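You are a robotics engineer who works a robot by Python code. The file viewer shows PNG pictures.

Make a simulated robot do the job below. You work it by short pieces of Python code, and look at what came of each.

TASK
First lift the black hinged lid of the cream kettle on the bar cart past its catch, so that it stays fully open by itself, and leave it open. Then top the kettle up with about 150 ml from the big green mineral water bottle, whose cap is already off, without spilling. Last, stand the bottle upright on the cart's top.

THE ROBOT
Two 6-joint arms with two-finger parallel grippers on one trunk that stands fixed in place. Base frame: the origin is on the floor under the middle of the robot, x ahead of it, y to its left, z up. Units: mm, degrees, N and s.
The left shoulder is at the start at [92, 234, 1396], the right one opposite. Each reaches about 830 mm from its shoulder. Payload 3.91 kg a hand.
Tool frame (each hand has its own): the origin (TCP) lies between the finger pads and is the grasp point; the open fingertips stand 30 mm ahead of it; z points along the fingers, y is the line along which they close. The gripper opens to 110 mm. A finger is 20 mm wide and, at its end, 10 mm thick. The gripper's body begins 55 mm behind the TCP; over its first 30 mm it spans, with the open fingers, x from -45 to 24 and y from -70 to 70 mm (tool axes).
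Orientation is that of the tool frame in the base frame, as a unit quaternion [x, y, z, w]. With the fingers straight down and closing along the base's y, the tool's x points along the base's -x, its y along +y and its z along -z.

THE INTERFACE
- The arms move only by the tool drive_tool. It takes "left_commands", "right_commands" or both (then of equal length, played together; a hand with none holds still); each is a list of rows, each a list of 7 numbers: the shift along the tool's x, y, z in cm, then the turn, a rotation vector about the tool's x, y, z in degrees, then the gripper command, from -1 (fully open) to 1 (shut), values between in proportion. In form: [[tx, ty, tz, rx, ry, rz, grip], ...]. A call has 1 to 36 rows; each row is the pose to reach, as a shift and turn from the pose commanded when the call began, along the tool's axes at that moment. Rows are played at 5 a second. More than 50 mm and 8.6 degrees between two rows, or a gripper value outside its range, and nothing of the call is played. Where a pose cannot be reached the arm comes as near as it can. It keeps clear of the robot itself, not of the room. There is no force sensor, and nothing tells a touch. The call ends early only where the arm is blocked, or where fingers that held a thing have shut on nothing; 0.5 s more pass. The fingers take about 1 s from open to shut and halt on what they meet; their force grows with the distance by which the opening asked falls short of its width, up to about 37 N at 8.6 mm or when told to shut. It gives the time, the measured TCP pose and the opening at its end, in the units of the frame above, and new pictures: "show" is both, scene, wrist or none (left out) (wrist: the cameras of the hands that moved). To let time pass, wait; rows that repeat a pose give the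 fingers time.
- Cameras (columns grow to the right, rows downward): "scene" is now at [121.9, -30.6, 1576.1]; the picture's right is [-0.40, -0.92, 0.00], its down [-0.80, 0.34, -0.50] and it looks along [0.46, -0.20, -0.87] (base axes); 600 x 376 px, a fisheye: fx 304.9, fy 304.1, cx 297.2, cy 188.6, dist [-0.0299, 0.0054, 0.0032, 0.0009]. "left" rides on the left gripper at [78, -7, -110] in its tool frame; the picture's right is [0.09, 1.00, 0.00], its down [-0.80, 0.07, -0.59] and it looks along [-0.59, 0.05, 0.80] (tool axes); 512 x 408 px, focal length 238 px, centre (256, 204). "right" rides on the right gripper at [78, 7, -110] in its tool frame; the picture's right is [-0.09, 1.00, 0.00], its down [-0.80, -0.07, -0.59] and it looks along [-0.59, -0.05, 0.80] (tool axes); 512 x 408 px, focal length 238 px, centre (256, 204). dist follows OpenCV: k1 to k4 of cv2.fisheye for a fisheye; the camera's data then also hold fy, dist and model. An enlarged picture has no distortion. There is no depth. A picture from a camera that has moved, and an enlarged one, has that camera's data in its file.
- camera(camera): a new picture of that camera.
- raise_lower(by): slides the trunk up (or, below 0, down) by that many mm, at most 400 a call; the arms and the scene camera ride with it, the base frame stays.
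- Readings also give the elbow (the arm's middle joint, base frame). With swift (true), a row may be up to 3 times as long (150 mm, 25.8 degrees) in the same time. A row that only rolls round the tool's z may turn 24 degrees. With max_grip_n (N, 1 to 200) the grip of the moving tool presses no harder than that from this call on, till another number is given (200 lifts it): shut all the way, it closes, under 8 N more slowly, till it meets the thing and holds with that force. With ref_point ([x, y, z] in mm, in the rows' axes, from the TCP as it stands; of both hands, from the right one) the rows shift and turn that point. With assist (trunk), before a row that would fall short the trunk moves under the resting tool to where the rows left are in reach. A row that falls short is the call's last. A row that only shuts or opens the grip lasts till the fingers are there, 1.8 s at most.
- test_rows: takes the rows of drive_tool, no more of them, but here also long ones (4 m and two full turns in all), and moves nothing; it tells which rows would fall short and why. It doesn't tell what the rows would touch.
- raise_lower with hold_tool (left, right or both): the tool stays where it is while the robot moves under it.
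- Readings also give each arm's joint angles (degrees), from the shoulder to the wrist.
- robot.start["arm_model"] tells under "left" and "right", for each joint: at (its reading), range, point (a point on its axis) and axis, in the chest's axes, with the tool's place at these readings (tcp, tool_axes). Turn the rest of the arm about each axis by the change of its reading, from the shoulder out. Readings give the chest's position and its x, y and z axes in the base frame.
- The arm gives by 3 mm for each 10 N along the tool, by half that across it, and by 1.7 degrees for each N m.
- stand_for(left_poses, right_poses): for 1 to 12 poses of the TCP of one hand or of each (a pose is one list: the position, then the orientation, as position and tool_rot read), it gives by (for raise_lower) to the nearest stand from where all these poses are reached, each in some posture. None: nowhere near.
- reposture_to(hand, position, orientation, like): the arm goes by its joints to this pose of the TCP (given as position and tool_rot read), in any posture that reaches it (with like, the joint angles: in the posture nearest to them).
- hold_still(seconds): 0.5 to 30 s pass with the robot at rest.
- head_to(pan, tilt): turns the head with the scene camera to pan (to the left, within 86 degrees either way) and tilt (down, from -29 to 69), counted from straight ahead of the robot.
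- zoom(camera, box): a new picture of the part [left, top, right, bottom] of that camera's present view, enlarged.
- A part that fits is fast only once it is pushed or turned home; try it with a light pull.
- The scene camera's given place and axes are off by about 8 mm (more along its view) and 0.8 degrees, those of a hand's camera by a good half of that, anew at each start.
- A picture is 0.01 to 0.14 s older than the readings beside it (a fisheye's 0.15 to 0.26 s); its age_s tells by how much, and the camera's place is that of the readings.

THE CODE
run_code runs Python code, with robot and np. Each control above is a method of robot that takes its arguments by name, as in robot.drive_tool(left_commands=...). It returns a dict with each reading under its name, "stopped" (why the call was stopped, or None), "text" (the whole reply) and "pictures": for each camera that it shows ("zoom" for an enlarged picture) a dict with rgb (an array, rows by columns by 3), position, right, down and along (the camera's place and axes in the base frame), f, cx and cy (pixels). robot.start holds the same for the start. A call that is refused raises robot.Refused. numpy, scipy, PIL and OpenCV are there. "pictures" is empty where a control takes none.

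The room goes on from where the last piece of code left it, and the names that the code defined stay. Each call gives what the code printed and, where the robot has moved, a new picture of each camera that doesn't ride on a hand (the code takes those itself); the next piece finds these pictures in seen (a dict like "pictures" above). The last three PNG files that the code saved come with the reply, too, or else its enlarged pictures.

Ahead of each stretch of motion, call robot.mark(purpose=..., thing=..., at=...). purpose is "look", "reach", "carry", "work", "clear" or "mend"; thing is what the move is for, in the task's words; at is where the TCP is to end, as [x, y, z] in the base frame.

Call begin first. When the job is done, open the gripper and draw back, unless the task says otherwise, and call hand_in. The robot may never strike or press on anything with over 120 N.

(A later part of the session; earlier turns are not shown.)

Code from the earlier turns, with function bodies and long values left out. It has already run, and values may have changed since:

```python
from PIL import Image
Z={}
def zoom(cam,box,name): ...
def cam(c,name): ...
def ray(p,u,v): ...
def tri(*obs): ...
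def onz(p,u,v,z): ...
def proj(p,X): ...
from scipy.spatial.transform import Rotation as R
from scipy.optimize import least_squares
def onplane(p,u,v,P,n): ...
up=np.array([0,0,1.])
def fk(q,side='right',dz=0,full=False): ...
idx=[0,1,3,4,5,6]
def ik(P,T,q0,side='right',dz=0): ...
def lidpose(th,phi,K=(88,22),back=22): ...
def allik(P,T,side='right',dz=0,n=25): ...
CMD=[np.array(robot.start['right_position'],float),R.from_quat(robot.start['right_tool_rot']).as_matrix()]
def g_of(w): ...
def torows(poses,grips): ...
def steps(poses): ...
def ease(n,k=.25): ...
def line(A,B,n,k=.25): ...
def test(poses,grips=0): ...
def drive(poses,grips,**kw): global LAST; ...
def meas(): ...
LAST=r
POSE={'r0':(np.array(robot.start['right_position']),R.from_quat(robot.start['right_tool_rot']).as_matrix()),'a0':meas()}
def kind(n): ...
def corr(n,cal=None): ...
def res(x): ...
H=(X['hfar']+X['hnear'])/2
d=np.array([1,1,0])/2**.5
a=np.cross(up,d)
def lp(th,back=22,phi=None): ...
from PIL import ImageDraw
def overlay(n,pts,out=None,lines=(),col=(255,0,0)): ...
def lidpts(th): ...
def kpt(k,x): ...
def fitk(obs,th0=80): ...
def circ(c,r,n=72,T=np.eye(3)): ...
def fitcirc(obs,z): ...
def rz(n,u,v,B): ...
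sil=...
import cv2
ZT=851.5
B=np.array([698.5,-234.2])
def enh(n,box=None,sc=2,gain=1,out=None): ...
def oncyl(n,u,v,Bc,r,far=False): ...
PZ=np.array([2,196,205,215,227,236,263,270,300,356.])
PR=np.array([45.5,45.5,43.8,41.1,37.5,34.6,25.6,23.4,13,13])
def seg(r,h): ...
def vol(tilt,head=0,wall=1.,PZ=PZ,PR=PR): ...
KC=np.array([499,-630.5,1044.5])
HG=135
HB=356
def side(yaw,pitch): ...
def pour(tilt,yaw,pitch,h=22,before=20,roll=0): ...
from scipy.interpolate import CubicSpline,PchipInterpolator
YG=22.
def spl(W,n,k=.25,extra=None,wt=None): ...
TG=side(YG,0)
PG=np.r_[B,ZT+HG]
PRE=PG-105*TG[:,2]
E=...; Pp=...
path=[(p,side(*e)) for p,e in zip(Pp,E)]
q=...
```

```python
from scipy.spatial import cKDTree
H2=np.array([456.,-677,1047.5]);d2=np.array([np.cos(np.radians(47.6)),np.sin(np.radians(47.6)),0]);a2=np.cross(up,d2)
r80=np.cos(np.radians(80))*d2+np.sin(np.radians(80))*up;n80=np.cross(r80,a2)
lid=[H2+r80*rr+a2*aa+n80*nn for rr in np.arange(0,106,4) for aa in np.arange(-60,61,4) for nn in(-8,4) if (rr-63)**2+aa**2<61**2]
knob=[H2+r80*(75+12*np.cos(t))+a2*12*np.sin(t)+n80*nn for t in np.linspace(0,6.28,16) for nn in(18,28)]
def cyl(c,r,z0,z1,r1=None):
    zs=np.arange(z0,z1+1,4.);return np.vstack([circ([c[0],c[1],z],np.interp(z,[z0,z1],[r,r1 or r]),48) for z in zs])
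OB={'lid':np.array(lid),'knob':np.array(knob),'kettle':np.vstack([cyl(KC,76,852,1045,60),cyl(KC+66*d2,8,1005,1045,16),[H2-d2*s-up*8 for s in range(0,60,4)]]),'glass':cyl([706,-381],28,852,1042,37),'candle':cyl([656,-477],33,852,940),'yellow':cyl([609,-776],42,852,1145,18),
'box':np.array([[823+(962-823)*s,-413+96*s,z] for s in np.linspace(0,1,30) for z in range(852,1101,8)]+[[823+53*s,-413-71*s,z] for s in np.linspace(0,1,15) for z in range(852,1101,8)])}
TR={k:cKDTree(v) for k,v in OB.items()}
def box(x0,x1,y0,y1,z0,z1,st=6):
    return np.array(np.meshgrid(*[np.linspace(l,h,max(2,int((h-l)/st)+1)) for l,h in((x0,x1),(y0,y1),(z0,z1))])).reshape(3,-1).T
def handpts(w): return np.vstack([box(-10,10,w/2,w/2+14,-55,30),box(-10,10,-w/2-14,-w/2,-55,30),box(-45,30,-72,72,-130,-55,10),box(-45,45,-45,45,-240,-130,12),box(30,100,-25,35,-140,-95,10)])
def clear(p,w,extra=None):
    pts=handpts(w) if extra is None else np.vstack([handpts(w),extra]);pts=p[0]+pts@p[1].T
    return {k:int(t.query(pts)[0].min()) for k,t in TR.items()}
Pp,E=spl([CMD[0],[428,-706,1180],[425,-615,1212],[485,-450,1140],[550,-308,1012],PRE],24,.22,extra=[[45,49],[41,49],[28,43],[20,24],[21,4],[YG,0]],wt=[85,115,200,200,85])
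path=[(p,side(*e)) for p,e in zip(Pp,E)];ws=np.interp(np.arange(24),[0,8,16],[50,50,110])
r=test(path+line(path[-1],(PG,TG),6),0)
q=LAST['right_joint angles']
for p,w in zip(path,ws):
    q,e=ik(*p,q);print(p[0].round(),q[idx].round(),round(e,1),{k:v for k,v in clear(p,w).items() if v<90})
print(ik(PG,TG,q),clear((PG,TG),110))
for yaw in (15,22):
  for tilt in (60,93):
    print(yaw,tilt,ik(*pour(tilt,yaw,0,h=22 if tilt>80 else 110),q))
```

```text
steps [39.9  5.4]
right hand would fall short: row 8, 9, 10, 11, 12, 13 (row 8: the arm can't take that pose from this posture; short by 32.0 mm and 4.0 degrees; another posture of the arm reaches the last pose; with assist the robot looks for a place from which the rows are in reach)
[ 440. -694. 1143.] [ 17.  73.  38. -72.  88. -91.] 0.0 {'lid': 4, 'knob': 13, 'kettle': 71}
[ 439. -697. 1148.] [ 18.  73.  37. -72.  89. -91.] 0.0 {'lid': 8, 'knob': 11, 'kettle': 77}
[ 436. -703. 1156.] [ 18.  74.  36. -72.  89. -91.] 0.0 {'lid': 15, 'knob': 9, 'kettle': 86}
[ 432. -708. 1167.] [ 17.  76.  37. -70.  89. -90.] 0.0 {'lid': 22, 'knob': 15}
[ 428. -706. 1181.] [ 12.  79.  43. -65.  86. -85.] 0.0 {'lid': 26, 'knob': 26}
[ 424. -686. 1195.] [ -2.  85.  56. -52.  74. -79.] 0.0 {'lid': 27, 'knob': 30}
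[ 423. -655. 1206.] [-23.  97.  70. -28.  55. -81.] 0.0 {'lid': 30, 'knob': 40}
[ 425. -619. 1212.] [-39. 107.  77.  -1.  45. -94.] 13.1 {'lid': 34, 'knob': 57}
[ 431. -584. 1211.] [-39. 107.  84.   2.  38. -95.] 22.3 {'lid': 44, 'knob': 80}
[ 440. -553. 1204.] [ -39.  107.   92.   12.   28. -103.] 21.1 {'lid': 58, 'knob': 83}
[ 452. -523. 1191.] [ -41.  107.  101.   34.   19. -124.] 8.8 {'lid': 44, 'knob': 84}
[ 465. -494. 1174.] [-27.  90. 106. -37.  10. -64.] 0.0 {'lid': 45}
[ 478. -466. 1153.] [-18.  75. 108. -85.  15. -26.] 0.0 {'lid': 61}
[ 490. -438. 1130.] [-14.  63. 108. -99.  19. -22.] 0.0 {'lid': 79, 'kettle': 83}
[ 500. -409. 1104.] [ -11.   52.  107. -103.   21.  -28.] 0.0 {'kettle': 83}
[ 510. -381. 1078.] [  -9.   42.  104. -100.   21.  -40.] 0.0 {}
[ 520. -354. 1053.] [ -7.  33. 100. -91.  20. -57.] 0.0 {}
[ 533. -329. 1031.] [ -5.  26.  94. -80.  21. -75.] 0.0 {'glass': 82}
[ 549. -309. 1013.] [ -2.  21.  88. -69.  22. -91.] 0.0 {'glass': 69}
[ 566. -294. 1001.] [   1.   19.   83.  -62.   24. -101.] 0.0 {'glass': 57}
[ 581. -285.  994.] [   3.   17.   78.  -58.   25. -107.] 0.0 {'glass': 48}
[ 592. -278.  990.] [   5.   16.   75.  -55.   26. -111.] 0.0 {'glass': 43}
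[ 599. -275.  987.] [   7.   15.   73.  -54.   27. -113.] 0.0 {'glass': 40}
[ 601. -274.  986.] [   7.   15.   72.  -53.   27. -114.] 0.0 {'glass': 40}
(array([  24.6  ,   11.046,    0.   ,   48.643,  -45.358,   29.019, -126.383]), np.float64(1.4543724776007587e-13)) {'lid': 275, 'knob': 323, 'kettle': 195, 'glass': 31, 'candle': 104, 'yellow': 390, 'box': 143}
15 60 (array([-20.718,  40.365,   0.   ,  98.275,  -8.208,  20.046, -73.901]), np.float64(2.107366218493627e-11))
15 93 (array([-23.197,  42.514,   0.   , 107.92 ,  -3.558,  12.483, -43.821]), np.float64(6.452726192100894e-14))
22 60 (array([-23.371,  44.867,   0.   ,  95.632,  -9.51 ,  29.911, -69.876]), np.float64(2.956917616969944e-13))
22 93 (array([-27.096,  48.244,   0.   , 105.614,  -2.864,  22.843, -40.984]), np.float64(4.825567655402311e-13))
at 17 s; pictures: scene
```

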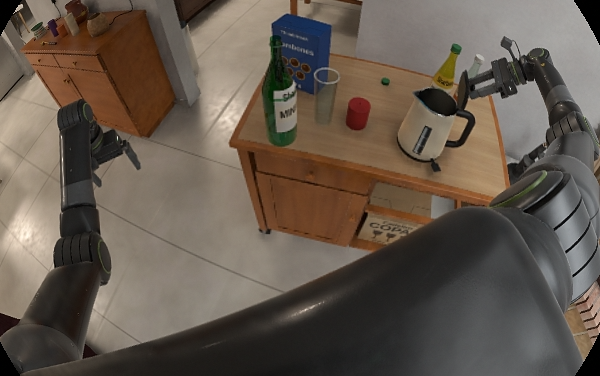

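```python
qa,_=ik(*CMD,LAST['right_joint angles']);qb,_=ik(np.array([432,-706,1172.]),side(43,49),qa)
qe,_=ik(PRE,TG,[7,15,0,72,-53,27,-114])
qc,e=ik(np.array([500,-635,1215.]),side(36,40),qb);print(qa,qb,qc,e)
qd=(qc+qe)/2+np.array([-5,0,0,12,0,0,0])
Q,_=spl([qa,qb,qc,qd,qe],24,.22,wt=[55,105,230,230])
path=[fk(q) for q in Q]
r=test(path+line(path[-1],(PG,TG),6),0)
for p,w,q in zip(path,ws,Q):
    print(p[0].round(),p[1][:,2].round(2),p[1][:,1].round(2),q[idx].round(),{k:v for k,v in clear(p,w).items() if v<90})
```

```text
[ 17.267  72.757   0.     38.505 -72.278  87.985 -90.735] [ 16.483  76.328   0.     38.638 -69.54   88.994 -88.693] [ 10.468  78.112   0.     60.639 -59.413  71.245 -68.771] 9.358548022205658e-12
steps [42.7  4.6]
every row is in reach
[ 440. -693. 1143.] [ 0.46  0.46 -0.76] [ 0.71 -0.71 -0.  ] [ 17.  73.  38. -72.  88. -91.] {'lid': 4, 'knob': 12, 'kettle': 71}
[ 437. -697. 1148.] [ 0.46  0.46 -0.76] [ 0.7  -0.71 -0.  ] [ 17.  74.  38. -72.  89. -91.] {'lid': 9, 'knob': 13, 'kettle': 77}
[ 433. -702. 1156.] [ 0.47  0.46 -0.76] [ 0.7  -0.72 -0.  ] [ 17.  75.  38. -71.  89. -90.] {'lid': 16, 'knob': 13, 'kettle': 87}
[ 431. -706. 1169.] [ 0.48  0.45 -0.76] [ 0.69 -0.73 -0.  ] [ 17.  76.  38. -70.  89. -89.] {'lid': 22, 'knob': 17}
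[ 441. -703. 1186.] [ 0.51  0.43 -0.75] [ 0.66 -0.75  0.01] [ 16.  78.  42. -68.  87. -85.] {'lid': 22, 'knob': 23}
[ 465. -685. 1204.] [ 0.55  0.42 -0.72] [ 0.62 -0.78  0.02] [ 14.  79.  49. -64.  81. -78.] {'lid': 24, 'knob': 44}
[ 490. -653. 1214.] [ 0.6   0.44 -0.67] [ 0.59 -0.81  0.01] [ 11.  79.  57. -61.  74. -71.] {'lid': 45, 'knob': 80}
[ 509. -615. 1213.] [ 0.63  0.47 -0.61] [ 0.59 -0.81 -0.01] [  9.  77.  64. -58.  68. -67.] {'lid': 60, 'knob': 74}
[ 520. -578. 1200.] [ 0.65  0.52 -0.55] [ 0.61 -0.8  -0.03] [  8.  74.  70. -56.  63. -66.] {'lid': 43, 'knob': 70}
[ 527. -544. 1181.] [ 0.66  0.56 -0.49] [ 0.63 -0.77 -0.03] [  6.  70.  74. -56.  60. -68.] {'lid': 36, 'knob': 62}
[ 531. -512. 1157.] [ 0.68  0.6  -0.43] [ 0.66 -0.75 -0.01] [  5.  66.  76. -55.  57. -72.] {'lid': 21, 'knob': 46}
[ 533. -483. 1132.] [ 0.69  0.63 -0.37] [ 0.68 -0.73  0.02] [  5.  60.  78. -55.  54. -77.] {'lid': 6, 'knob': 44, 'kettle': 66}
[ 536. -456. 1107.] [ 0.7   0.64 -0.3 ] [ 0.69 -0.72  0.06] [  4.  55.  78. -56.  52. -83.] {'lid': 4, 'knob': 50, 'kettle': 42}
[ 540. -429. 1084.] [ 0.72  0.65 -0.24] [ 0.68 -0.72  0.1 ] [  4.  49.  78. -56.  50. -89.] {'lid': 17, 'knob': 69, 'kettle': 31}
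[ 546. -404. 1065.] [ 0.75  0.64 -0.19] [ 0.66 -0.74  0.13] [  4.  44.  78. -56.  48. -94.] {'lid': 40, 'kettle': 23, 'glass': 75}
[ 553. -381. 1049.] [ 0.78  0.62 -0.13] [ 0.63 -0.76  0.14] [  4.  38.  77. -56.  45. -99.] {'lid': 67, 'kettle': 44, 'glass': 57}
[ 562. -360. 1035.] [ 0.81  0.59 -0.09] [ 0.59 -0.79  0.14] [   4.   34.   77.  -56.   42. -103.] {'kettle': 67, 'glass': 44}
[ 571. -340. 1023.] [ 0.84  0.54 -0.05] [ 0.55 -0.83  0.12] [   5.   29.   76.  -55.   39. -106.] {'kettle': 89, 'glass': 35, 'candle': 83}
[ 580. -321. 1012.] [ 0.87  0.5  -0.02] [ 0.5  -0.86  0.09] [   5.   25.   75.  -55.   35. -109.] {'glass': 31, 'candle': 81}
[ 588. -304. 1003.] [ 0.89  0.45 -0.01] [ 0.45 -0.89  0.06] [   6.   21.   74.  -54.   32. -111.] {'glass': 31, 'candle': 86}
[ 594. -291.  995.] [ 0.91  0.42 -0.  ] [ 0.42 -0.91  0.04] [   6.   19.   73.  -54.   30. -112.] {'glass': 33}
[ 598. -282.  990.] [0.92 0.39 0.  ] [ 0.39 -0.92  0.02] [   7.   17.   72.  -53.   28. -113.] {'glass': 36}
[ 600. -276.  987.] [0.93 0.38 0.  ] [ 0.38 -0.93  0.  ] [   7.   15.   72.  -53.   27. -114.] {'glass': 39}
[ 601. -274.  987.] [0.93 0.37 0.  ] [ 0.37 -0.93  0.  ] [   7.   15.   72.  -53.   27. -114.] {'glass': 40}
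at 17 s; pictures: scene
```

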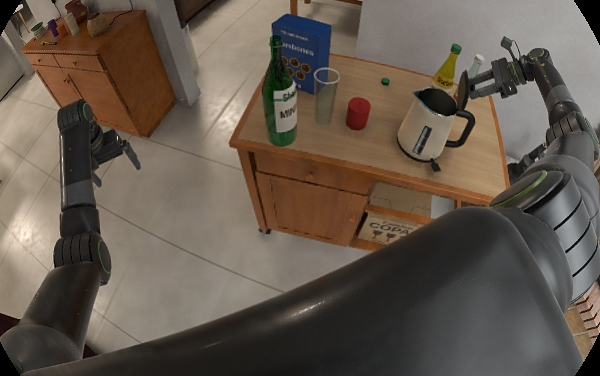

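```python
def armclear(q):
    pts=fk(q,full=True)[2];L=np.linspace(pts[3],pts[5],20)
    return {k:int(t.query(L)[0].min()-55) for k,t in TR.items()}
qc,e=ik(np.array([500,-635,1220.]),side(33,46),qb)
qd,e=ik(np.array([535,-410,1140.]),side(27,30),qc);print(qc,qd,e)
Q,_=spl([qa,qb,qc,qd,qe],24,.22,wt=[55,105,240,220])
path=[fk(q) for q in Q];path[-1]=(PRE,TG)
r=test(path+line(path[-1],(PG,TG),6),0)
for p,w,q in zip(path,ws,Q):
    print(p[0].round(),p[1][:,2].round(2),q[idx].round(),{k:v for k,v in clear(p,w).items() if v<90},min(armclear(q).values()))
```

```text
[ 10.819  79.658   0.     64.28  -66.227  70.985 -60.491] [   0.686   57.408    0.     104.279 -101.978   40.812  -22.608] 1.3692442351143683e-13
steps [43.2  5.4]
every row is in reach
[ 440. -693. 1143.] [ 0.46  0.46 -0.75] [ 17.  73.  38. -72.  88. -91.] {'lid': 4, 'knob': 12, 'kettle': 71} 145
[ 437. -697. 1148.] [ 0.46  0.46 -0.76] [ 17.  74.  38. -72.  89. -91.] {'lid': 9, 'knob': 13, 'kettle': 77} 152
[ 433. -702. 1156.] [ 0.47  0.46 -0.76] [ 17.  75.  38. -71.  89. -91.] {'lid': 16, 'knob': 13, 'kettle': 87} 162
[ 431. -706. 1169.] [ 0.48  0.45 -0.76] [ 17.  76.  38. -70.  89. -89.] {'lid': 22, 'knob': 17} 175
[ 441. -703. 1187.] [ 0.5   0.43 -0.75] [ 16.  78.  42. -68.  87. -85.] {'lid': 22, 'knob': 23} 182
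[ 465. -685. 1206.] [ 0.54  0.4  -0.74] [ 14.  79.  50. -66.  81. -76.] {'lid': 26, 'knob': 45} 182
[ 490. -653. 1218.] [ 0.57  0.38 -0.73] [ 12.  80.  60. -66.  74. -66.] {'lid': 45, 'knob': 80} 173
[ 509. -614. 1219.] [ 0.59  0.37 -0.72] [ 10.  79.  69. -68.  67. -55.] {'lid': 71} 157
[ 519. -575. 1210.] [ 0.61  0.36 -0.71] [  8.  78.  78. -72.  62. -44.] {'lid': 66, 'knob': 87} 142
[ 525. -539. 1197.] [ 0.62  0.34 -0.7 ] [  6.  76.  86. -78.  57. -35.] {'lid': 61, 'knob': 88} 130
[ 527. -505. 1183.] [ 0.65  0.33 -0.68] [  4.  74.  93. -85.  52. -28.] {'lid': 66} 123
[ 528. -475. 1171.] [ 0.68  0.34 -0.65] [  3.  70.  98. -92.  49. -22.] {'lid': 70} 121
[ 530. -448. 1160.] [ 0.72  0.35 -0.6 ] [  2.  66. 102. -97.  45. -20.] {'lid': 77} 121
[ 532. -425. 1149.] [ 0.75  0.37 -0.55] [   1.   61.  104. -101.   43.  -20.] {'lid': 86} 121
[ 536. -405. 1136.] [ 0.78  0.4  -0.48] [   1.   56.  104. -102.   40.  -24.] {} 119
[ 543. -386. 1122.] [ 0.8   0.44 -0.41] [   1.   50.  102. -100.   38.  -32.] {} 116
[ 552. -369. 1104.] [ 0.82  0.48 -0.33] [  2.  44.  99. -95.  36. -43.] {'glass': 80} 115
[ 563. -352. 1083.] [ 0.84  0.5  -0.24] [  2.  38.  94. -87.  33. -57.] {'glass': 55} 114
[ 575. -333. 1059.] [ 0.86  0.49 -0.15] [  4.  31.  88. -78.  32. -72.] {'glass': 35} 112
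[ 586. -315. 1036.] [ 0.88  0.47 -0.08] [  5.  25.  83. -70.  30. -87.] {'glass': 27} 126
[ 593. -299. 1015.] [ 0.9   0.43 -0.03] [  6.  21.  78. -63.  29. -99.] {'glass': 28} 144
[ 598. -285. 1000.] [ 0.92  0.4  -0.01] [   6.   18.   75.  -57.   28. -107.] {'glass': 33} 159
[ 600. -277.  990.] [ 0.92  0.38 -0.  ] [   7.   16.   73.  -54.   27. -112.] {'glass': 38} 170
[ 601. -274.  986.] [ 0.93  0.37 -0.  ] [   7.   15.   72.  -53.   27. -114.] {'glass': 40} 174
at 17 s; pictures: scene
```

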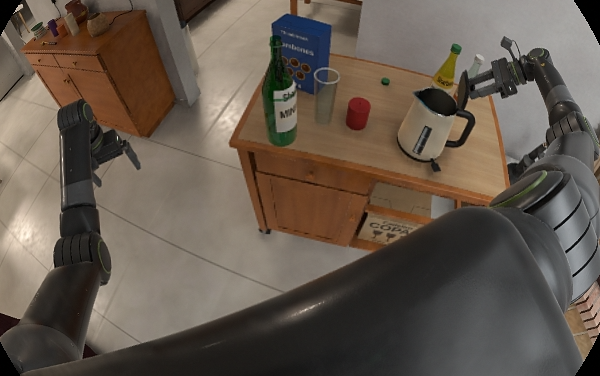

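```python
qd,e=ik(np.array([522,-398,1135.]),side(27,30),qc)
Q,_=spl([qa,qb,qc,qd,qe],24,.22,wt=[55,105,250,220])
path=[fk(q) for q in Q];path[-1]=(PRE,TG)
r=test(path,0);cl=[clear(p,w) for p,w in zip(path[3:],ws[3:])];mn={k:min(c[k] for c in cl) for k in cl[0]};print(mn)
assert 'every row' in r['text'] and min(mn.values())>14
robot.mark(purpose='reach',thing='big green mineral water bottle',at=PG.round().tolist())
drive(path,[g_of(w) for w in ws],max_grip_n=200)
cam('right','f0');zoom('right',[150,40,360,240],'f1');zoom('scene',[390,55,500,175],'s14')
```

```text
steps [43.8  5.5]
every row is in reach
{'lid': 22, 'knob': 18, 'kettle': 97, 'glass': 31, 'candle': 96, 'yellow': 115, 'box': 187}
t 22.6 pos [ 600.8 -273.2  986. ] err [-0.3  0.3 -0.5] [0.03 0.25 0.27] w 109.5 q [6.1, 15.2, 0.0, 73.8, -54.6, 26.7, -112.2] chest [6.1, -0.1, 1390.6]
f0 (408, 512, 3) {'position': array([ 501.7, -321.4, 1065.1]), 'right': array([ 0.376, -0.922, -0.09 ]), 'down': array([-0.58 , -0.159, -0.799]), 'along': array([ 0.723,  0.353, -0.595]), 'f': 238.2, 'cx': 256.0, 'cy': 204.0, 'age_s': 0.03}
f1 (408, 512, 3) {'position': array([ 501.7, -321.4, 1065.1]), 'right': array([ 0.376, -0.922, -0.09 ]), 'down': array([-0.58 , -0.159, -0.799]), 'along': array([ 0.723,  0.353, -0.595]), 'f': 486.0, 'cx': 258.0, 'cy': 334.6, 'age_s': 0.03}
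s14 (600, 600, 3) {'position': array([ 122.8,  -29.3, 1575.8]), 'right': array([-0.398, -0.917,  0.001]), 'down': array([-0.796,  0.344, -0.497]), 'along': array([ 0.456, -0.199, -0.868]), 'f': 1068.4, 'cx': -337.2, 'cy': 633.9, 'age_s': 0.185}
at 23 s; pictures: scene, f0.png, f1.png, s14.png
```

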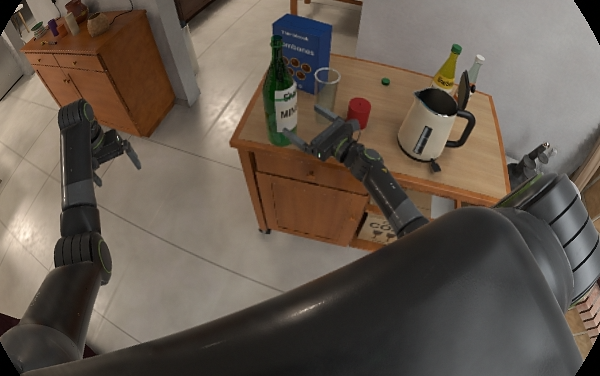

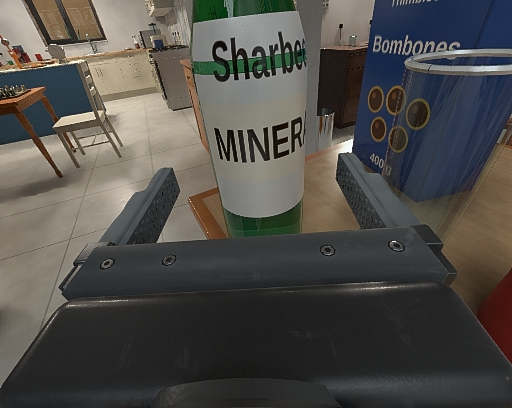

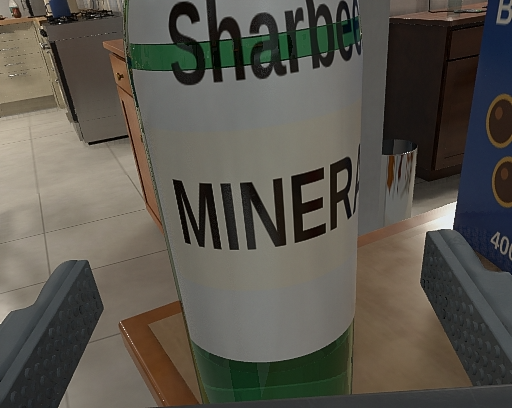

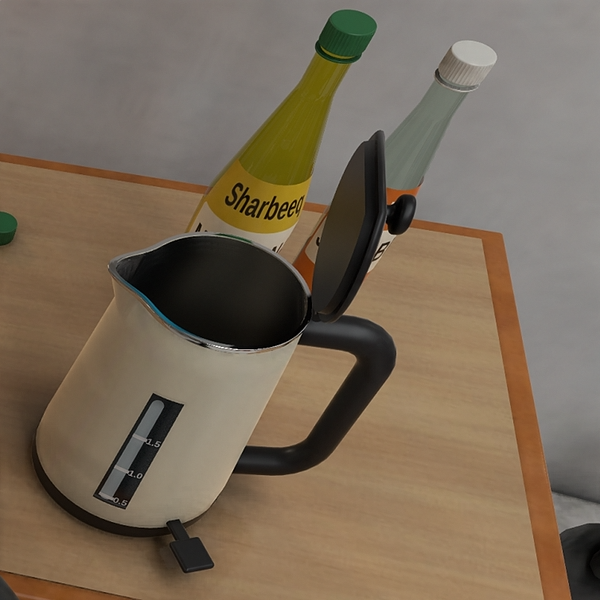

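```python
sil2=[('f1',140,130),('f1',170,260),('f1',200,390),('f1',361,100),('f1',357,240),('f1',352,380)]
print([np.round(rz(*o,B),1) for o in sil2])
s_=least_squares(lambda y:[(rz(*o,y[:2])[0]-y[2])*(3 if o[0]=='f1' else 1) for o in sil+sil2],[700,-230,44]);print(s_.x,s_.fun)
zoom('right',[205,175,315,245],'f2');zoom('right',[175,0,325,120],'f3')
print(oncyl('f1',265,362,B,45.8),oncyl('f1',265,375,B,44.5))
```

```text
[array([ 45.1, 169.9]), array([ 45.1, 110.6]), array([45.1, 25.1]), array([ 46.3, 171.9]), array([ 46.3, 110.9]), array([45.6, 21.3])]
[ 699.135 -234.399   45.722] [-0.123  0.262  0.201 -0.251  0.477  1.078 -1.21  -0.888  0.105  1.237 -0.224 -0.209 -0.187  0.856  0.705 -1.236]
f2 (408, 512, 3) {'position': array([ 501.7, -321.4, 1065.1]), 'right': array([ 0.376, -0.922, -0.09 ]), 'down': array([-0.58 , -0.159, -0.799]), 'along': array([ 0.723,  0.353, -0.595]), 'f': 1108.9, 'cx': 237.4, 'cy': 176.1, 'age_s': 0.03}
f3 (408, 512, 3) {'position': array([ 501.7, -321.4, 1065.1]), 'right': array([ 0.376, -0.922, -0.09 ]), 'down': array([-0.58 , -0.159, -0.799]), 'along': array([ 0.723,  0.353, -0.595]), 'f': 810.0, 'cx': 276.4, 'cy': 693.6, 'age_s': 0.03}
[ 655.462 -249.863   71.849] [ 656.399 -248.613   62.637]
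at 23 s; pictures: f2.png, f3.png
```

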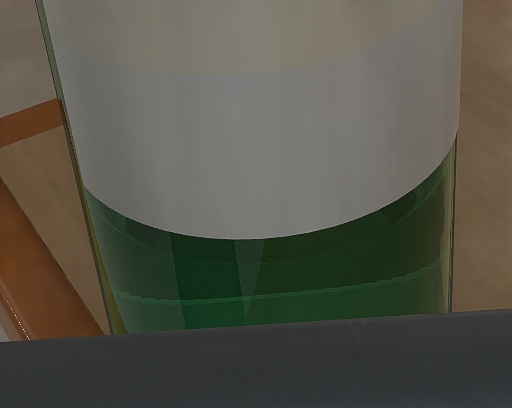

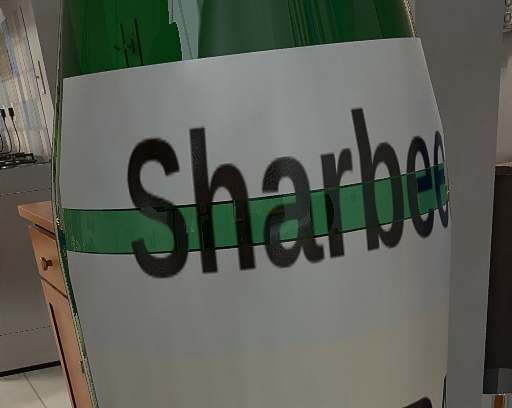

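```python
B=np.array([699.1,-234.5]);PG=np.r_[B,ZT+HG]
print('water',oncyl('f2',255,265,B,44.5),'label',oncyl('f2',245,240,B,45.8))
print([np.round(rz('f3',u,v,B),1) for u,v in[(62,5),(56,80),(53,150),(55,220),(65,280),(412,5),(423,50),(440,120),(449,190),(449,280)]])
robot.mark(purpose='reach',thing='big green mineral water bottle',at=PG.round().tolist())
ps=line(CMD,(PG,TG),7,.35)
drive(ps+[ps[-1]],[-1]*7+[1])
POSE['grasp']=meas()
cam('right','g0');zoom('scene',[230,25,350,155],'s15');zoom('scene',[255,28,305,78],'s16')
def bottle_lines(Pb,Tb):
    return [circ(Pb+Tb[:,2]*z,r,T=Tb) for z,r in[(2,45.5),(71.3,45.7),(HB,13)]]
overlay('s15',[],lines=bottle_lines(np.r_[B,ZT],np.eye(3)));overlay('s16',[],lines=bottle_lines(np.r_[B,ZT],np.eye(3)))
```

```text
water [ 656.961 -248.803   63.12 ] label [ 655.334 -247.999   71.147]
[array([ 33.7, 234. ]), array([ 37.9, 222.4]), array([ 41.6, 210.6]), array([ 44.4, 197.9]), array([ 45.3, 185.9]), array([ 37.2, 227.3]), array([ 39.4, 219.9]), array([ 43.2, 207.8]), array([ 45.4, 194.8]), array([ 46. , 176.7])]
t 25.9 pos [ 699.7 -232.6  986.9] err [0.6 1.9 0.4] [-0.11  0.14  0.1 ] w 91.0 q [23.7, 11.0, 0.0, 50.9, -47.0, 28.3, -124.7] chest [7.0, -1.3, 1392.0]
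g0 (408, 512, 3) {'position': array([ 600.6, -280.2, 1064.7]), 'right': array([ 0.375, -0.923, -0.087]), 'down': array([-0.578, -0.16 , -0.8  ]), 'along': array([ 0.724,  0.351, -0.594]), 'f': 238.2, 'cx': 256.0, 'cy': 204.0, 'age_s': 0.029}
s15 (600, 600, 3) {'position': array([ 123.7,  -28.9, 1575.7]), 'right': array([-0.398, -0.917,  0.002]), 'down': array([-0.796,  0.344, -0.497]), 'along': array([ 0.455, -0.199, -0.868]), 'f': 1188.4, 'cx': 332.8, 'cy': 731.5, 'age_s': 0.185}
s16 (600, 600, 3) {'position': array([ 123.7,  -28.9, 1575.7]), 'right': array([-0.398, -0.917,  0.002]), 'down': array([-0.796,  0.344, -0.497]), 'along': array([ 0.455, -0.199, -0.868]), 'f': 2238.2, 'cx': 441.8, 'cy': 1392.3, 'age_s': 0.185}
at 26 s; pictures: scene, g0.png, s15.png, s16.png
```

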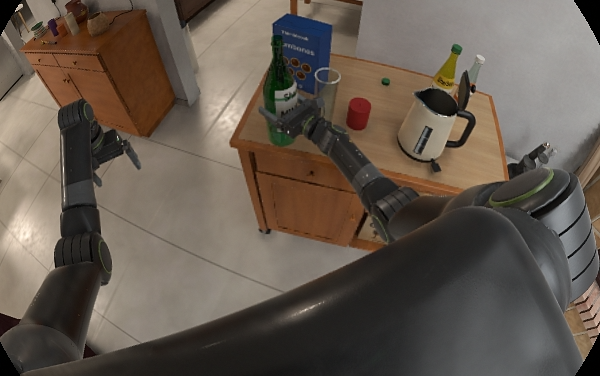

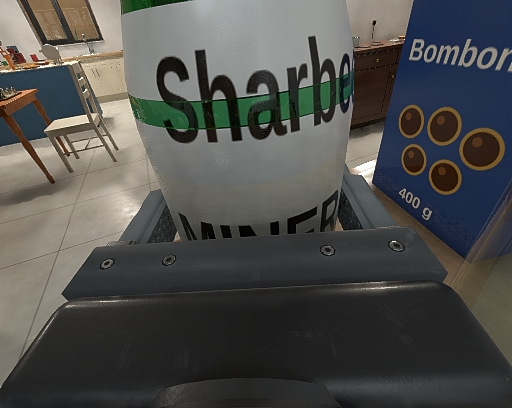

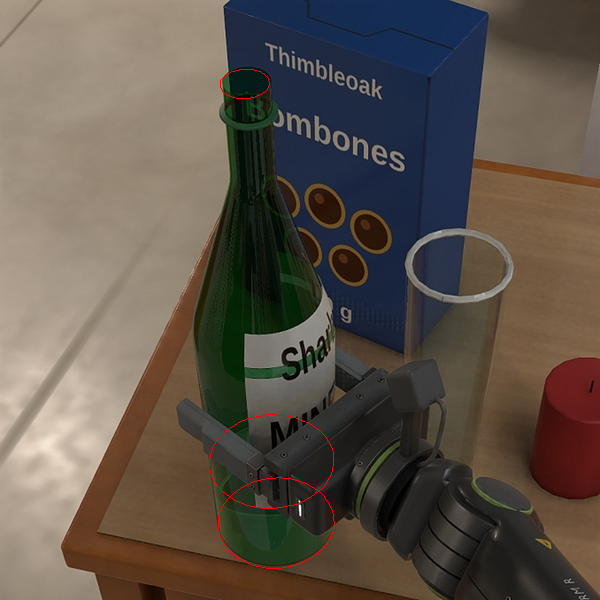

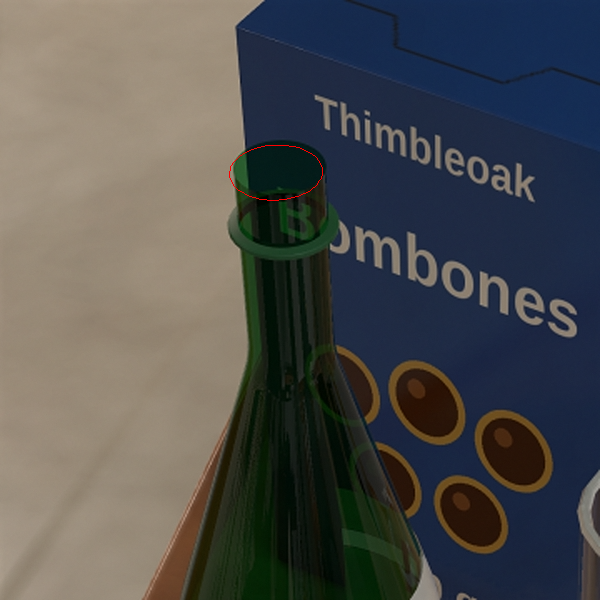

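```python
YP=22.
axp=np.array([np.cos(np.radians(YP)),np.sin(np.radians(YP)),0]);pp=np.cross(axp,up)
def Tt(t): return R.from_rotvec(axp*np.radians(t)).as_matrix()@TG
zz=np.arange(2,357,6.);BOT=np.vstack([circ([0,0,z-HG],max(np.interp(z,PZ,PR),16),24) for z in zz])@TG
Pp,E=spl([PG,PG+[-4,-2,36],[600,-290,1065],[480,-372,1074],pour(86,YP,0,h=30)[0]],30,.25,extra=[0,0,22,58,86],wt=[55,130,140,110])
path=[(p,Tt(e)) for p,e in zip(Pp,E)]
r=test(path+[pour(t,YP,0) for t in(90,93,96)],1)
q=LAST['right_joint angles']
for p,e_ in zip(path,E):
    q,e=ik(*p,q);print(p[0].round(),round(e_),q[idx].round(),{k:v for k,v in clear(p,91,BOT).items() if v<70},'low',(p[0]+BOT@p[1].T)[:,2].min().round())
print(clear(pour(94,YP,0),91,BOT))
```

```text
steps [21.7  5.3]
every row is in reach
[ 699. -234.  987.] 0 [  25.   11.   49.  -46.   29. -126.] {'glass': 30} low 854.0
[ 699. -234.  990.] 0 [  24.   11.   50.  -46.   29. -125.] {'glass': 30} low 857.0
[ 699. -234.  995.] 0 [  24.   11.   51.  -48.   28. -123.] {'glass': 30} low 862.0
[ 699. -234. 1001.] 0 [  24.   11.   53.  -50.   27. -121.] {'glass': 30} low 868.0
[ 699. -235. 1008.] 0 [  23.   12.   55.  -53.   26. -117.] {'glass': 29} low 875.0
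[ 697. -236. 1017.] 0 [  22.   12.   58.  -57.   25. -113.] {'glass': 30} low 884.0
[ 693. -238. 1027.] 0 [  21.   12.   62.  -62.   24. -107.] {'glass': 30} low 894.0
[ 684. -242. 1036.] 2 [ 19.  13.  66. -67.  23. -99.] {'glass': 32} low 902.0
[ 672. -248. 1044.] 4 [ 17.  14.  71. -71.  22. -91.] {'glass': 37} low 908.0
[ 658. -256. 1051.] 8 [ 15.  15.  75. -75.  22. -82.] {'glass': 38} low 913.0
[ 641. -265. 1056.] 12 [ 12.  16.  80. -77.  22. -74.] {'glass': 36} low 917.0
[ 624. -275. 1061.] 16 [  9.  18.  83. -78.  22. -67.] {'glass': 34} low 920.0
[ 606. -286. 1064.] 21 [  6.  20.  87. -78.  22. -61.] {'glass': 36} low 924.0
[ 588. -298. 1067.] 25 [  3.  22.  90. -76.  21. -56.] {'glass': 44} low 927.0
[ 570. -310. 1069.] 29 [  1.  24.  93. -73.  21. -53.] {'glass': 55} low 931.0
[ 552. -322. 1071.] 34 [ -2.  27.  95. -69.  21. -50.] {} low 936.0
[ 535. -334. 1072.] 39 [ -5.  29.  96. -63.  20. -48.] {} low 941.0
[ 519. -346. 1073.] 45 [ -8.  32.  98. -57.  20. -48.] {} low 947.0
[ 503. -357. 1074.] 50 [-10.  34.  99. -49.  20. -48.] {} low 954.0
[ 488. -367. 1074.] 55 [-13.  36. 100. -42.  20. -48.] {} low 961.0
[ 474. -376. 1074.] 60 [-15.  38. 100. -35.  20. -48.] {} low 969.0
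[ 461. -383. 1074.] 65 [-17.  40. 101. -29.  21. -49.] {} low 977.0
[ 448. -390. 1074.] 70 [-19.  41. 101. -23.  22. -49.] {} low 986.0
[ 437. -395. 1073.] 74 [-21.  42. 102. -19.  22. -48.] {'lid': 65, 'kettle': 63} low 994.0
[ 428. -399. 1073.] 78 [-23.  43. 102. -15.  23. -47.] {'lid': 57, 'kettle': 51} low 1001.0
[ 421. -402. 1073.] 81 [-24.  44. 102. -13.  24. -47.] {'lid': 51, 'kettle': 41} low 1007.0
[ 416. -404. 1072.] 83 [-25.  44. 102. -11.  24. -46.] {'lid': 47, 'kettle': 34} low 1011.0
[ 412. -405. 1072.] 85 [-26.  45. 102.  -9.  25. -46.] {'lid': 44, 'kettle': 29} low 1015.0
[ 409. -406. 1072.] 86 [-26.  45. 103.  -9.  25. -45.] {'lid': 42, 'kettle': 25} low 1017.0
[ 409. -407. 1072.] 86 [-26.  45. 103.  -8.  25. -45.] {'lid': 41, 'kettle': 24} low 1018.0
{'lid': 42, 'knob': 72, 'kettle': 22, 'glass': 209, 'candle': 197, 'yellow': 173, 'box': 350}
at 26 s; pictures: scene
```

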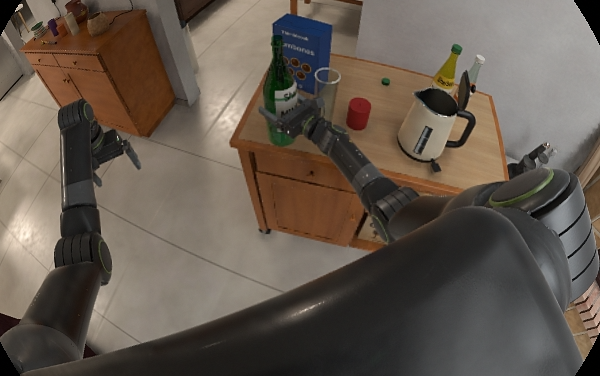

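```python
robot.mark(purpose='carry',thing='big green mineral water bottle',at=path[-1][0].round().tolist())
drive(path,1)
Pg,Tg=POSE['grasp'];bT=Tg.T@np.eye(3);bP=Tg.T@(np.r_[B,ZT]-Pg);bP[1]=0
def bpose():
    Pm,Tm=meas();return Pm+Tm@bP,Tm@bT
def tilt(): return np.degrees(np.arccos(bpose()[1][2,2]))
print(tilt())
cam('right','h0');zoom('scene',[335,70,475,200],'s17');zoom('scene',[405,75,465,135],'s18')
overlay('s18',[],lines=bottle_lines(*bpose())+[circ(KC,60)])
```

```text
t 32.7 pos [ 408.7 -407.4 1071.7] err [ 0.1 -0.7 -0.4] [-0.1   0.06  0.14] w 91.0 q [-26.9, 45.4, 0.0, 103.6, -7.2, 24.9, -46.6] chest [4.8, -2.3, 1390.6]
85.98024744067965
h0 (408, 512, 3) {'position': array([ 336.3, -520.6, 1071.6]), 'right': array([-0.006,  0.014, -1.   ]), 'down': array([-0.853,  0.522,  0.013]), 'along': array([0.522, 0.853, 0.009]), 'f': 238.2, 'cx': 256.0, 'cy': 204.0, 'age_s': 0.029}
s17 (600, 600, 3) {'position': array([ 121.6,  -31. , 1575.8]), 'right': array([-0.398, -0.917,  0.   ]), 'down': array([-0.796,  0.345, -0.497]), 'along': array([ 0.456, -0.198, -0.868]), 'f': 1015.1, 'cx': -126.7, 'cy': 520.9, 'age_s': 0.185}
s18 (600, 600, 3) {'position': array([ 121.6,  -31. , 1575.8]), 'right': array([-0.398, -0.917,  0.   ]), 'down': array([-0.796,  0.345, -0.497]), 'along': array([ 0.456, -0.198, -0.868]), 'f': 2104.9, 'cx': -789.2, 'cy': 968.0, 'age_s': 0.185}
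at 33 s; pictures: scene, h0.png, s17.png, s18.png
```

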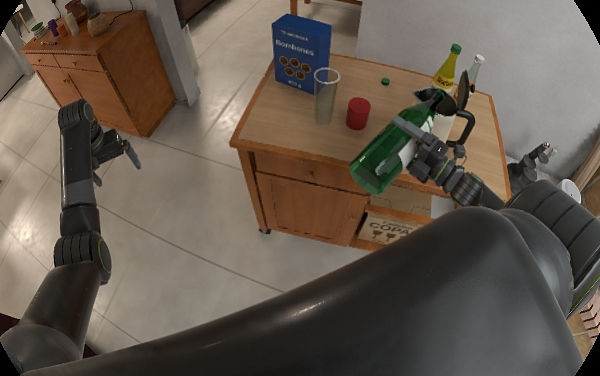

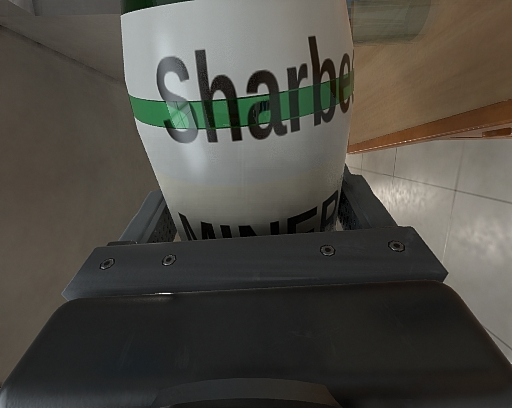

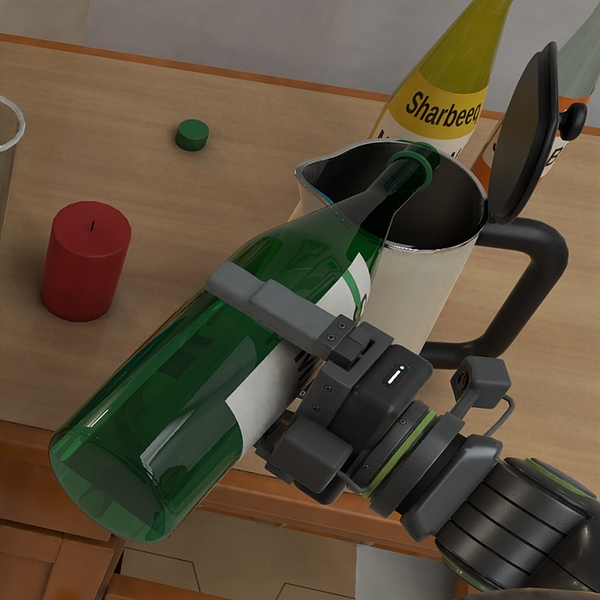

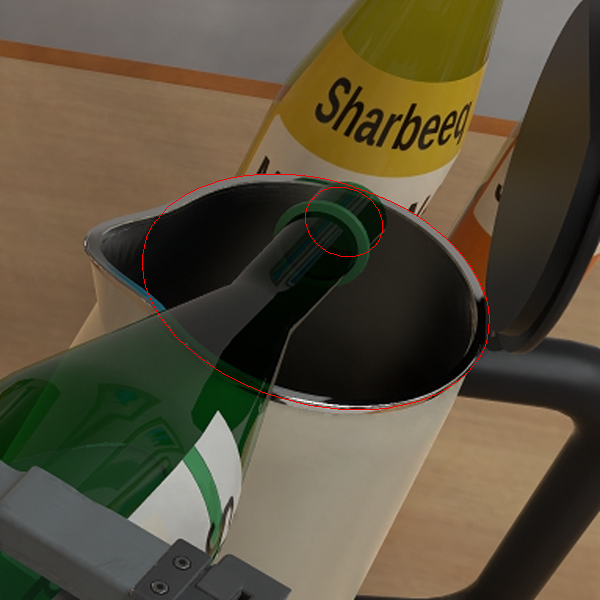

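```python
PZ=np.array([1.5,192,198,208,220,228,236,263,270,300,356.]);PR=np.array([45.6,45.6,44.9,42.8,39.1,36.6,34.0,25.5,23.4,13,13])
def vol_base(t,hb,wall=1.):
    # hb: height of the water line on the base disc, along the disc's up direction, from its centre
    z=np.linspace(PZ[0],PZ[-1],800);r=np.interp(z,PZ,PR)-wall;t=np.radians(t)
    return np.trapezoid(seg(r,hb-(z-PZ[0])/np.tan(t)),z)/1000
from scipy.optimize import brentq
V0=np.pi*44.6**2*(63.2-1.5)/1000
def baseview(n,gain=2.5):
    Pb,Tb=bpose();ax=Tb[:,2];e2=up-ax*(ax@up);e2/=np.linalg.norm(e2);e1=np.cross(ax,e2)
    g=(np.arange(880)-440+.5)/8;U,V=np.meshgrid(g,-g)
    uv=proj(corr(n),Pb+1.5*ax+U[...,None]*e1+V[...,None]*e2).astype(np.float32)
    im=cv2.remap(Z[n]['rgb'],uv[...,0]-.5,uv[...,1]-.5,cv2.INTER_CUBIC).astype(float)
    im=Image.fromarray(np.clip(im*gain,0,255).astype(np.uint8));dr=ImageDraw.Draw(im)
    for h in range(-50,51,5): dr.line([0,440-8*h,25,440-8*h],fill=(255,0,0));dr.text((28,434-8*h),str(h),fill=(255,0,0))
    im.save(n+'b.png')
print(V0,brentq(lambda h:vol_base(tilt(),h)-V0,-44,44))
zoom('scene',[345,148,397,200],'t0');baseview('t0')
```

```text
385.57134832166537 -8.118371584813122
t0 (600, 600, 3) {'position': array([ 121.6,  -31. , 1575.8]), 'right': array([-0.398, -0.917,  0.   ]), 'down': array([-0.796,  0.345, -0.497]), 'along': array([ 0.456, -0.198, -0.868]), 'f': 2238.2, 'cx': -261.2, 'cy': 412.8, 'age_s': 0.185}
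at 33 s; pictures: t0.png, t0b.png
```

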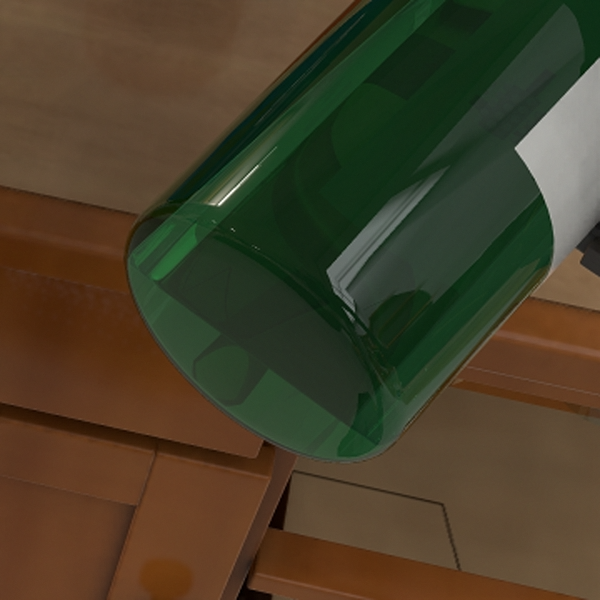

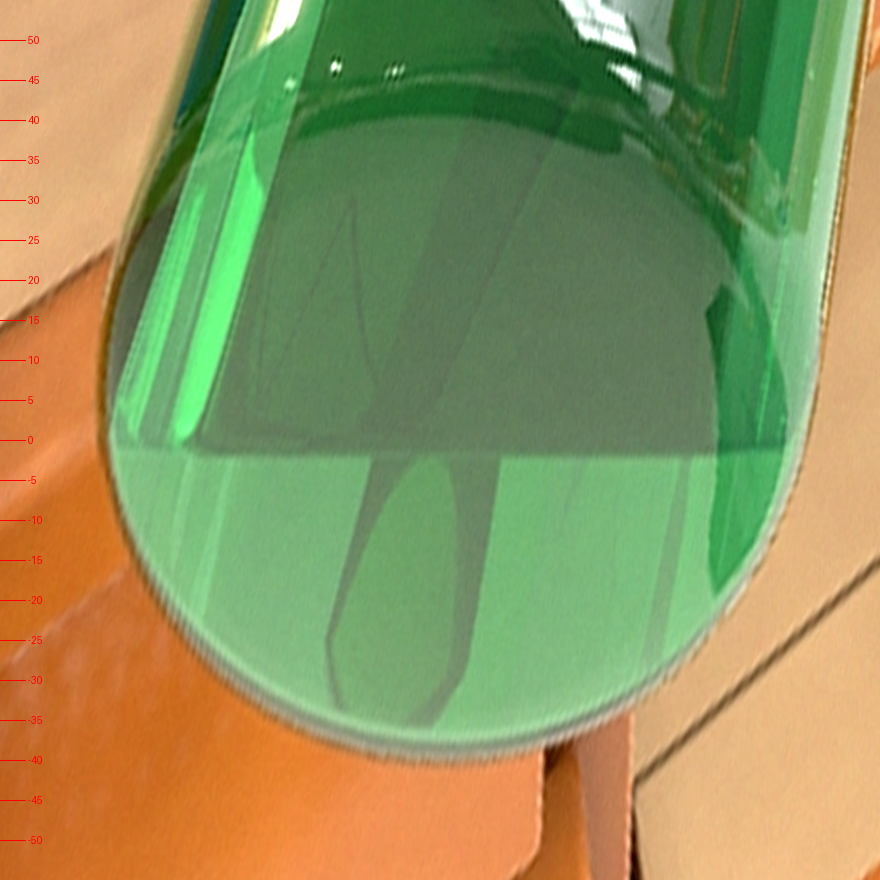

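```python
def waterline(n):
    Pb,Tb=bpose();ax=Tb[:,2];e2=up-ax*(ax@up);e2/=np.linalg.norm(e2);e1=np.cross(ax,e2)
    g=np.arange(-48,12,.1);U,V=np.meshgrid(np.arange(-18,18,.25),g)
    uv=proj(corr(n),Pb+1.5*ax+U[...,None]*e1+V[...,None]*e2).astype(np.float32)
    im=cv2.remap(Z[n]['rgb'],uv[...,0]-.5,uv[...,1]-.5,cv2.INTER_CUBIC).astype(float)
    from scipy.ndimage import gaussian_filter1d as gf
    pr=gf(im[...,1].mean(1),3,order=1);pr[g<-36]=0
    ed=gf((im[:,60:92,1]-im[:,60:92,0]).mean(1),3,order=1);ed[g>-36]=0
    return round(g[pr.argmin()],1),round(g[ed.argmax()],1)
LOG=[(LAST['clock'],tilt(),*waterline('t0'))];print(LOG)
TC=86;HC=30
def tiltto(t,n,h=22,hold=0):
    global TC,HC
    ps=[pour(TC+(t-TC)*s,YP,0,h=HC+(h-HC)*s) for s in ease(n,.4)]
    drive(ps+[ps[-1]]*hold,1);TC,HC=t,h
def qz(c,box,name):
    r=robot.zoom(camera=c,box=box);Z[name]=r['pictures']['zoom'];return r
def look(k):
    Pb,Tb=bpose();p=robot.start['pictures']['scene']
    r=qz('scene',[348,146,400,198],'t%d'%k);qz('scene',[405,80,460,135],'m%d'%k)
    LOG.append((r.get('clock',LAST['clock']),round(tilt(),2),*waterline('t%d'%k)));print(LOG[-1],'V(offset 6.1)',round(vol_base(tilt(),LOG[-1][2]-6.1)))
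    baseview('t%d'%k);enh('m%d'%k,None,1.5,2.2)
robot.mark(purpose='work',thing='top the kettle up from the big green mineral water bottle',at=pour(93.3,YP,0)[0].round().tolist())
tiltto(91,10);look(1)
```

```text
[(32.7, np.float64(85.98024744067965), np.float64(-1.9), np.float64(-40.2))]
t 34.9 pos [ 409.4 -406.4 1083.3] err [ 0.6  0.9 -0.1] [-0.16 -0.11  0.03] w 91.0 q [-27.5, 47.2, 0.0, 105.4, -4.0, 23.6, -43.3] chest [4.8, -2.3, 1390.6]
(34.9, np.float64(90.86), np.float64(-11.2), np.float64(-41.5)) V(offset 6.1) 412
at 35 s; pictures: scene, t1b.png, m1e.png
```

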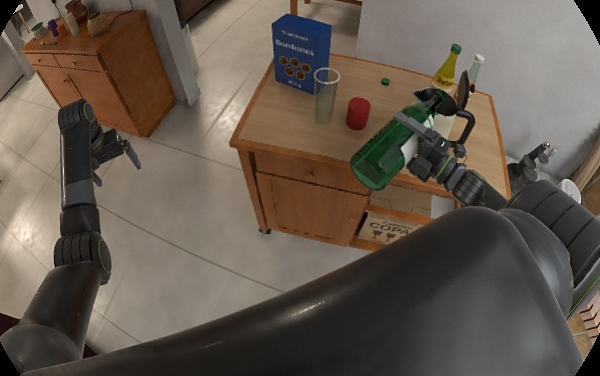

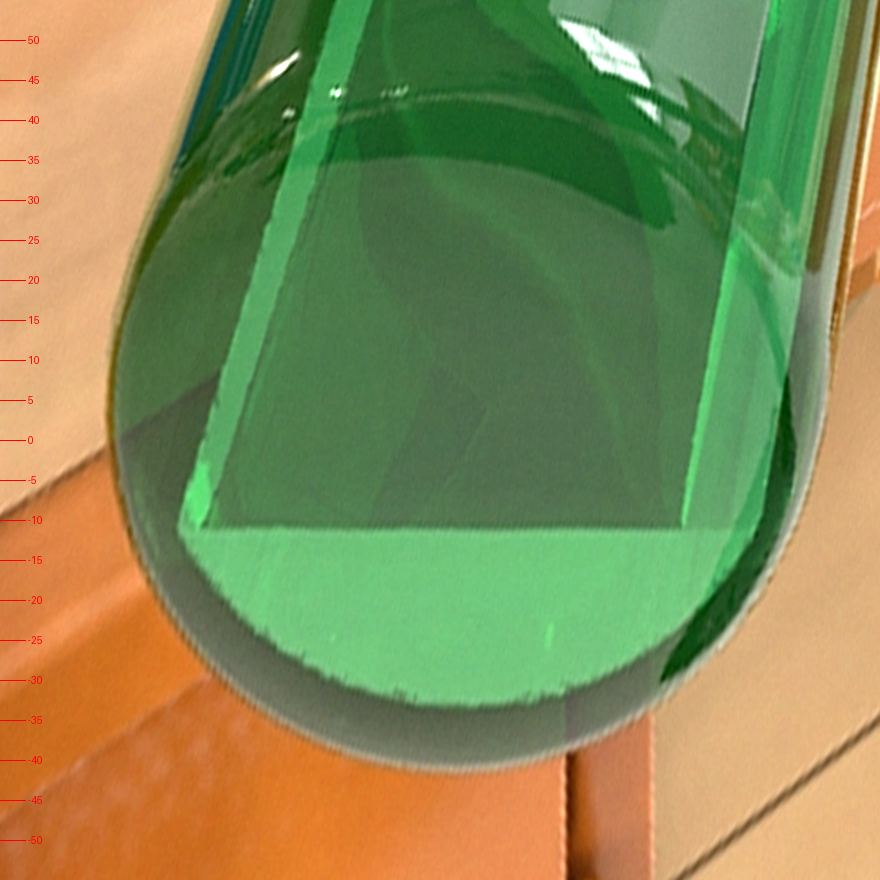

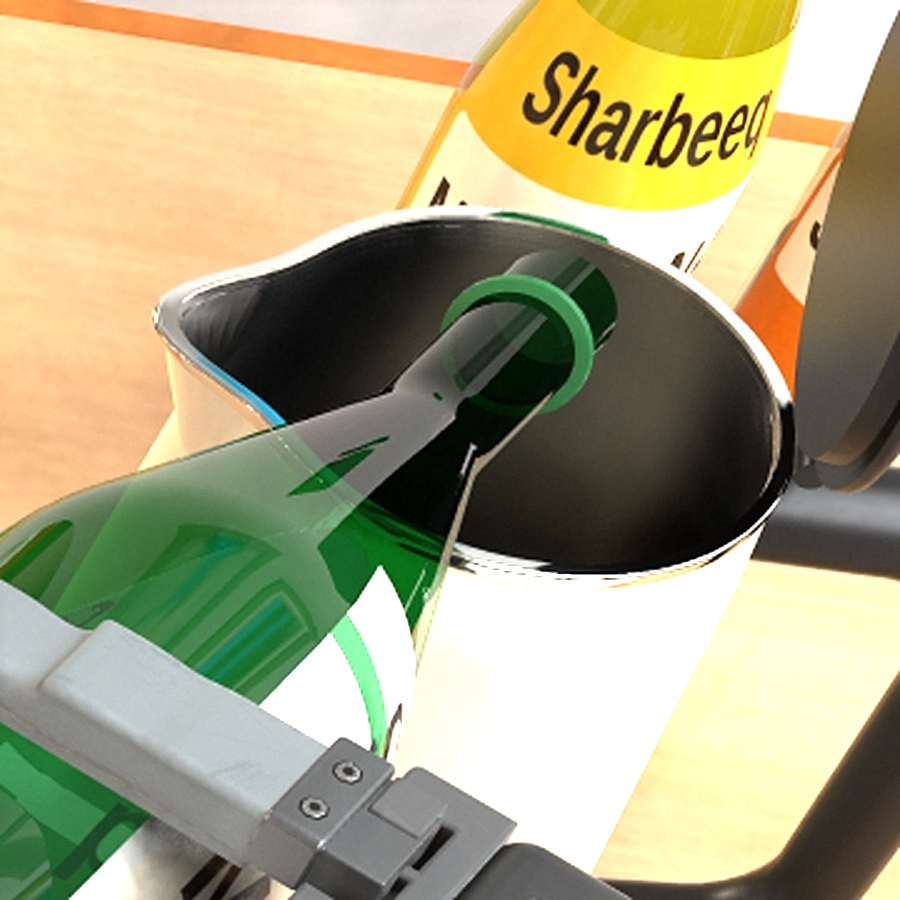

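```python
def topview(n,hb,gain=3):
    Pb,Tb=bpose();ax=Tb[:,2];e2=up-ax*(ax@up);e2/=np.linalg.norm(e2);e1=np.cross(ax,e2);eh=np.cross(up,e1)
    U,V=np.meshgrid(np.arange(-20,380,1/3.),np.arange(-70,70,1/3.))
    uv=proj(corr(n),Pb+hb*e2+U[...,None]*eh+V[...,None]*e1).astype(np.float32)
    im=cv2.remap(Z[n]['rgb'],uv[...,0]-.5,uv[...,1]-.5,cv2.INTER_CUBIC).astype(float)
    im=Image.fromarray(np.clip(im*gain,0,255).astype(np.uint8));dr=ImageDraw.Draw(im)
    for z in np.arange(2,356,6.):
        r=np.interp(z,PZ,PR)-1;h=hb-z/np.tan(np.radians(tilt()))
        if abs(h)<r:
            w=np.sqrt(r*r-h*h)
            for s in(-1,1):dr.ellipse([(z+20)*3-1,(70+s*w)*3-1,(z+20)*3+1,(70+s*w)*3+1],fill=(255,0,0))
    im.save(n+'t.png')
r=qz('scene',[345,85,450,198],'u1');print(r['text'][:200]);topview('u1',-18.6);enh('u1',None,1.6,2.5);enh('t1',None,1.5,2.5)
```

```text
4.59 times; it has an f, cx and cy of its own
at 36 s; pictures: u1t.png, u1e.png, t1e.png
```

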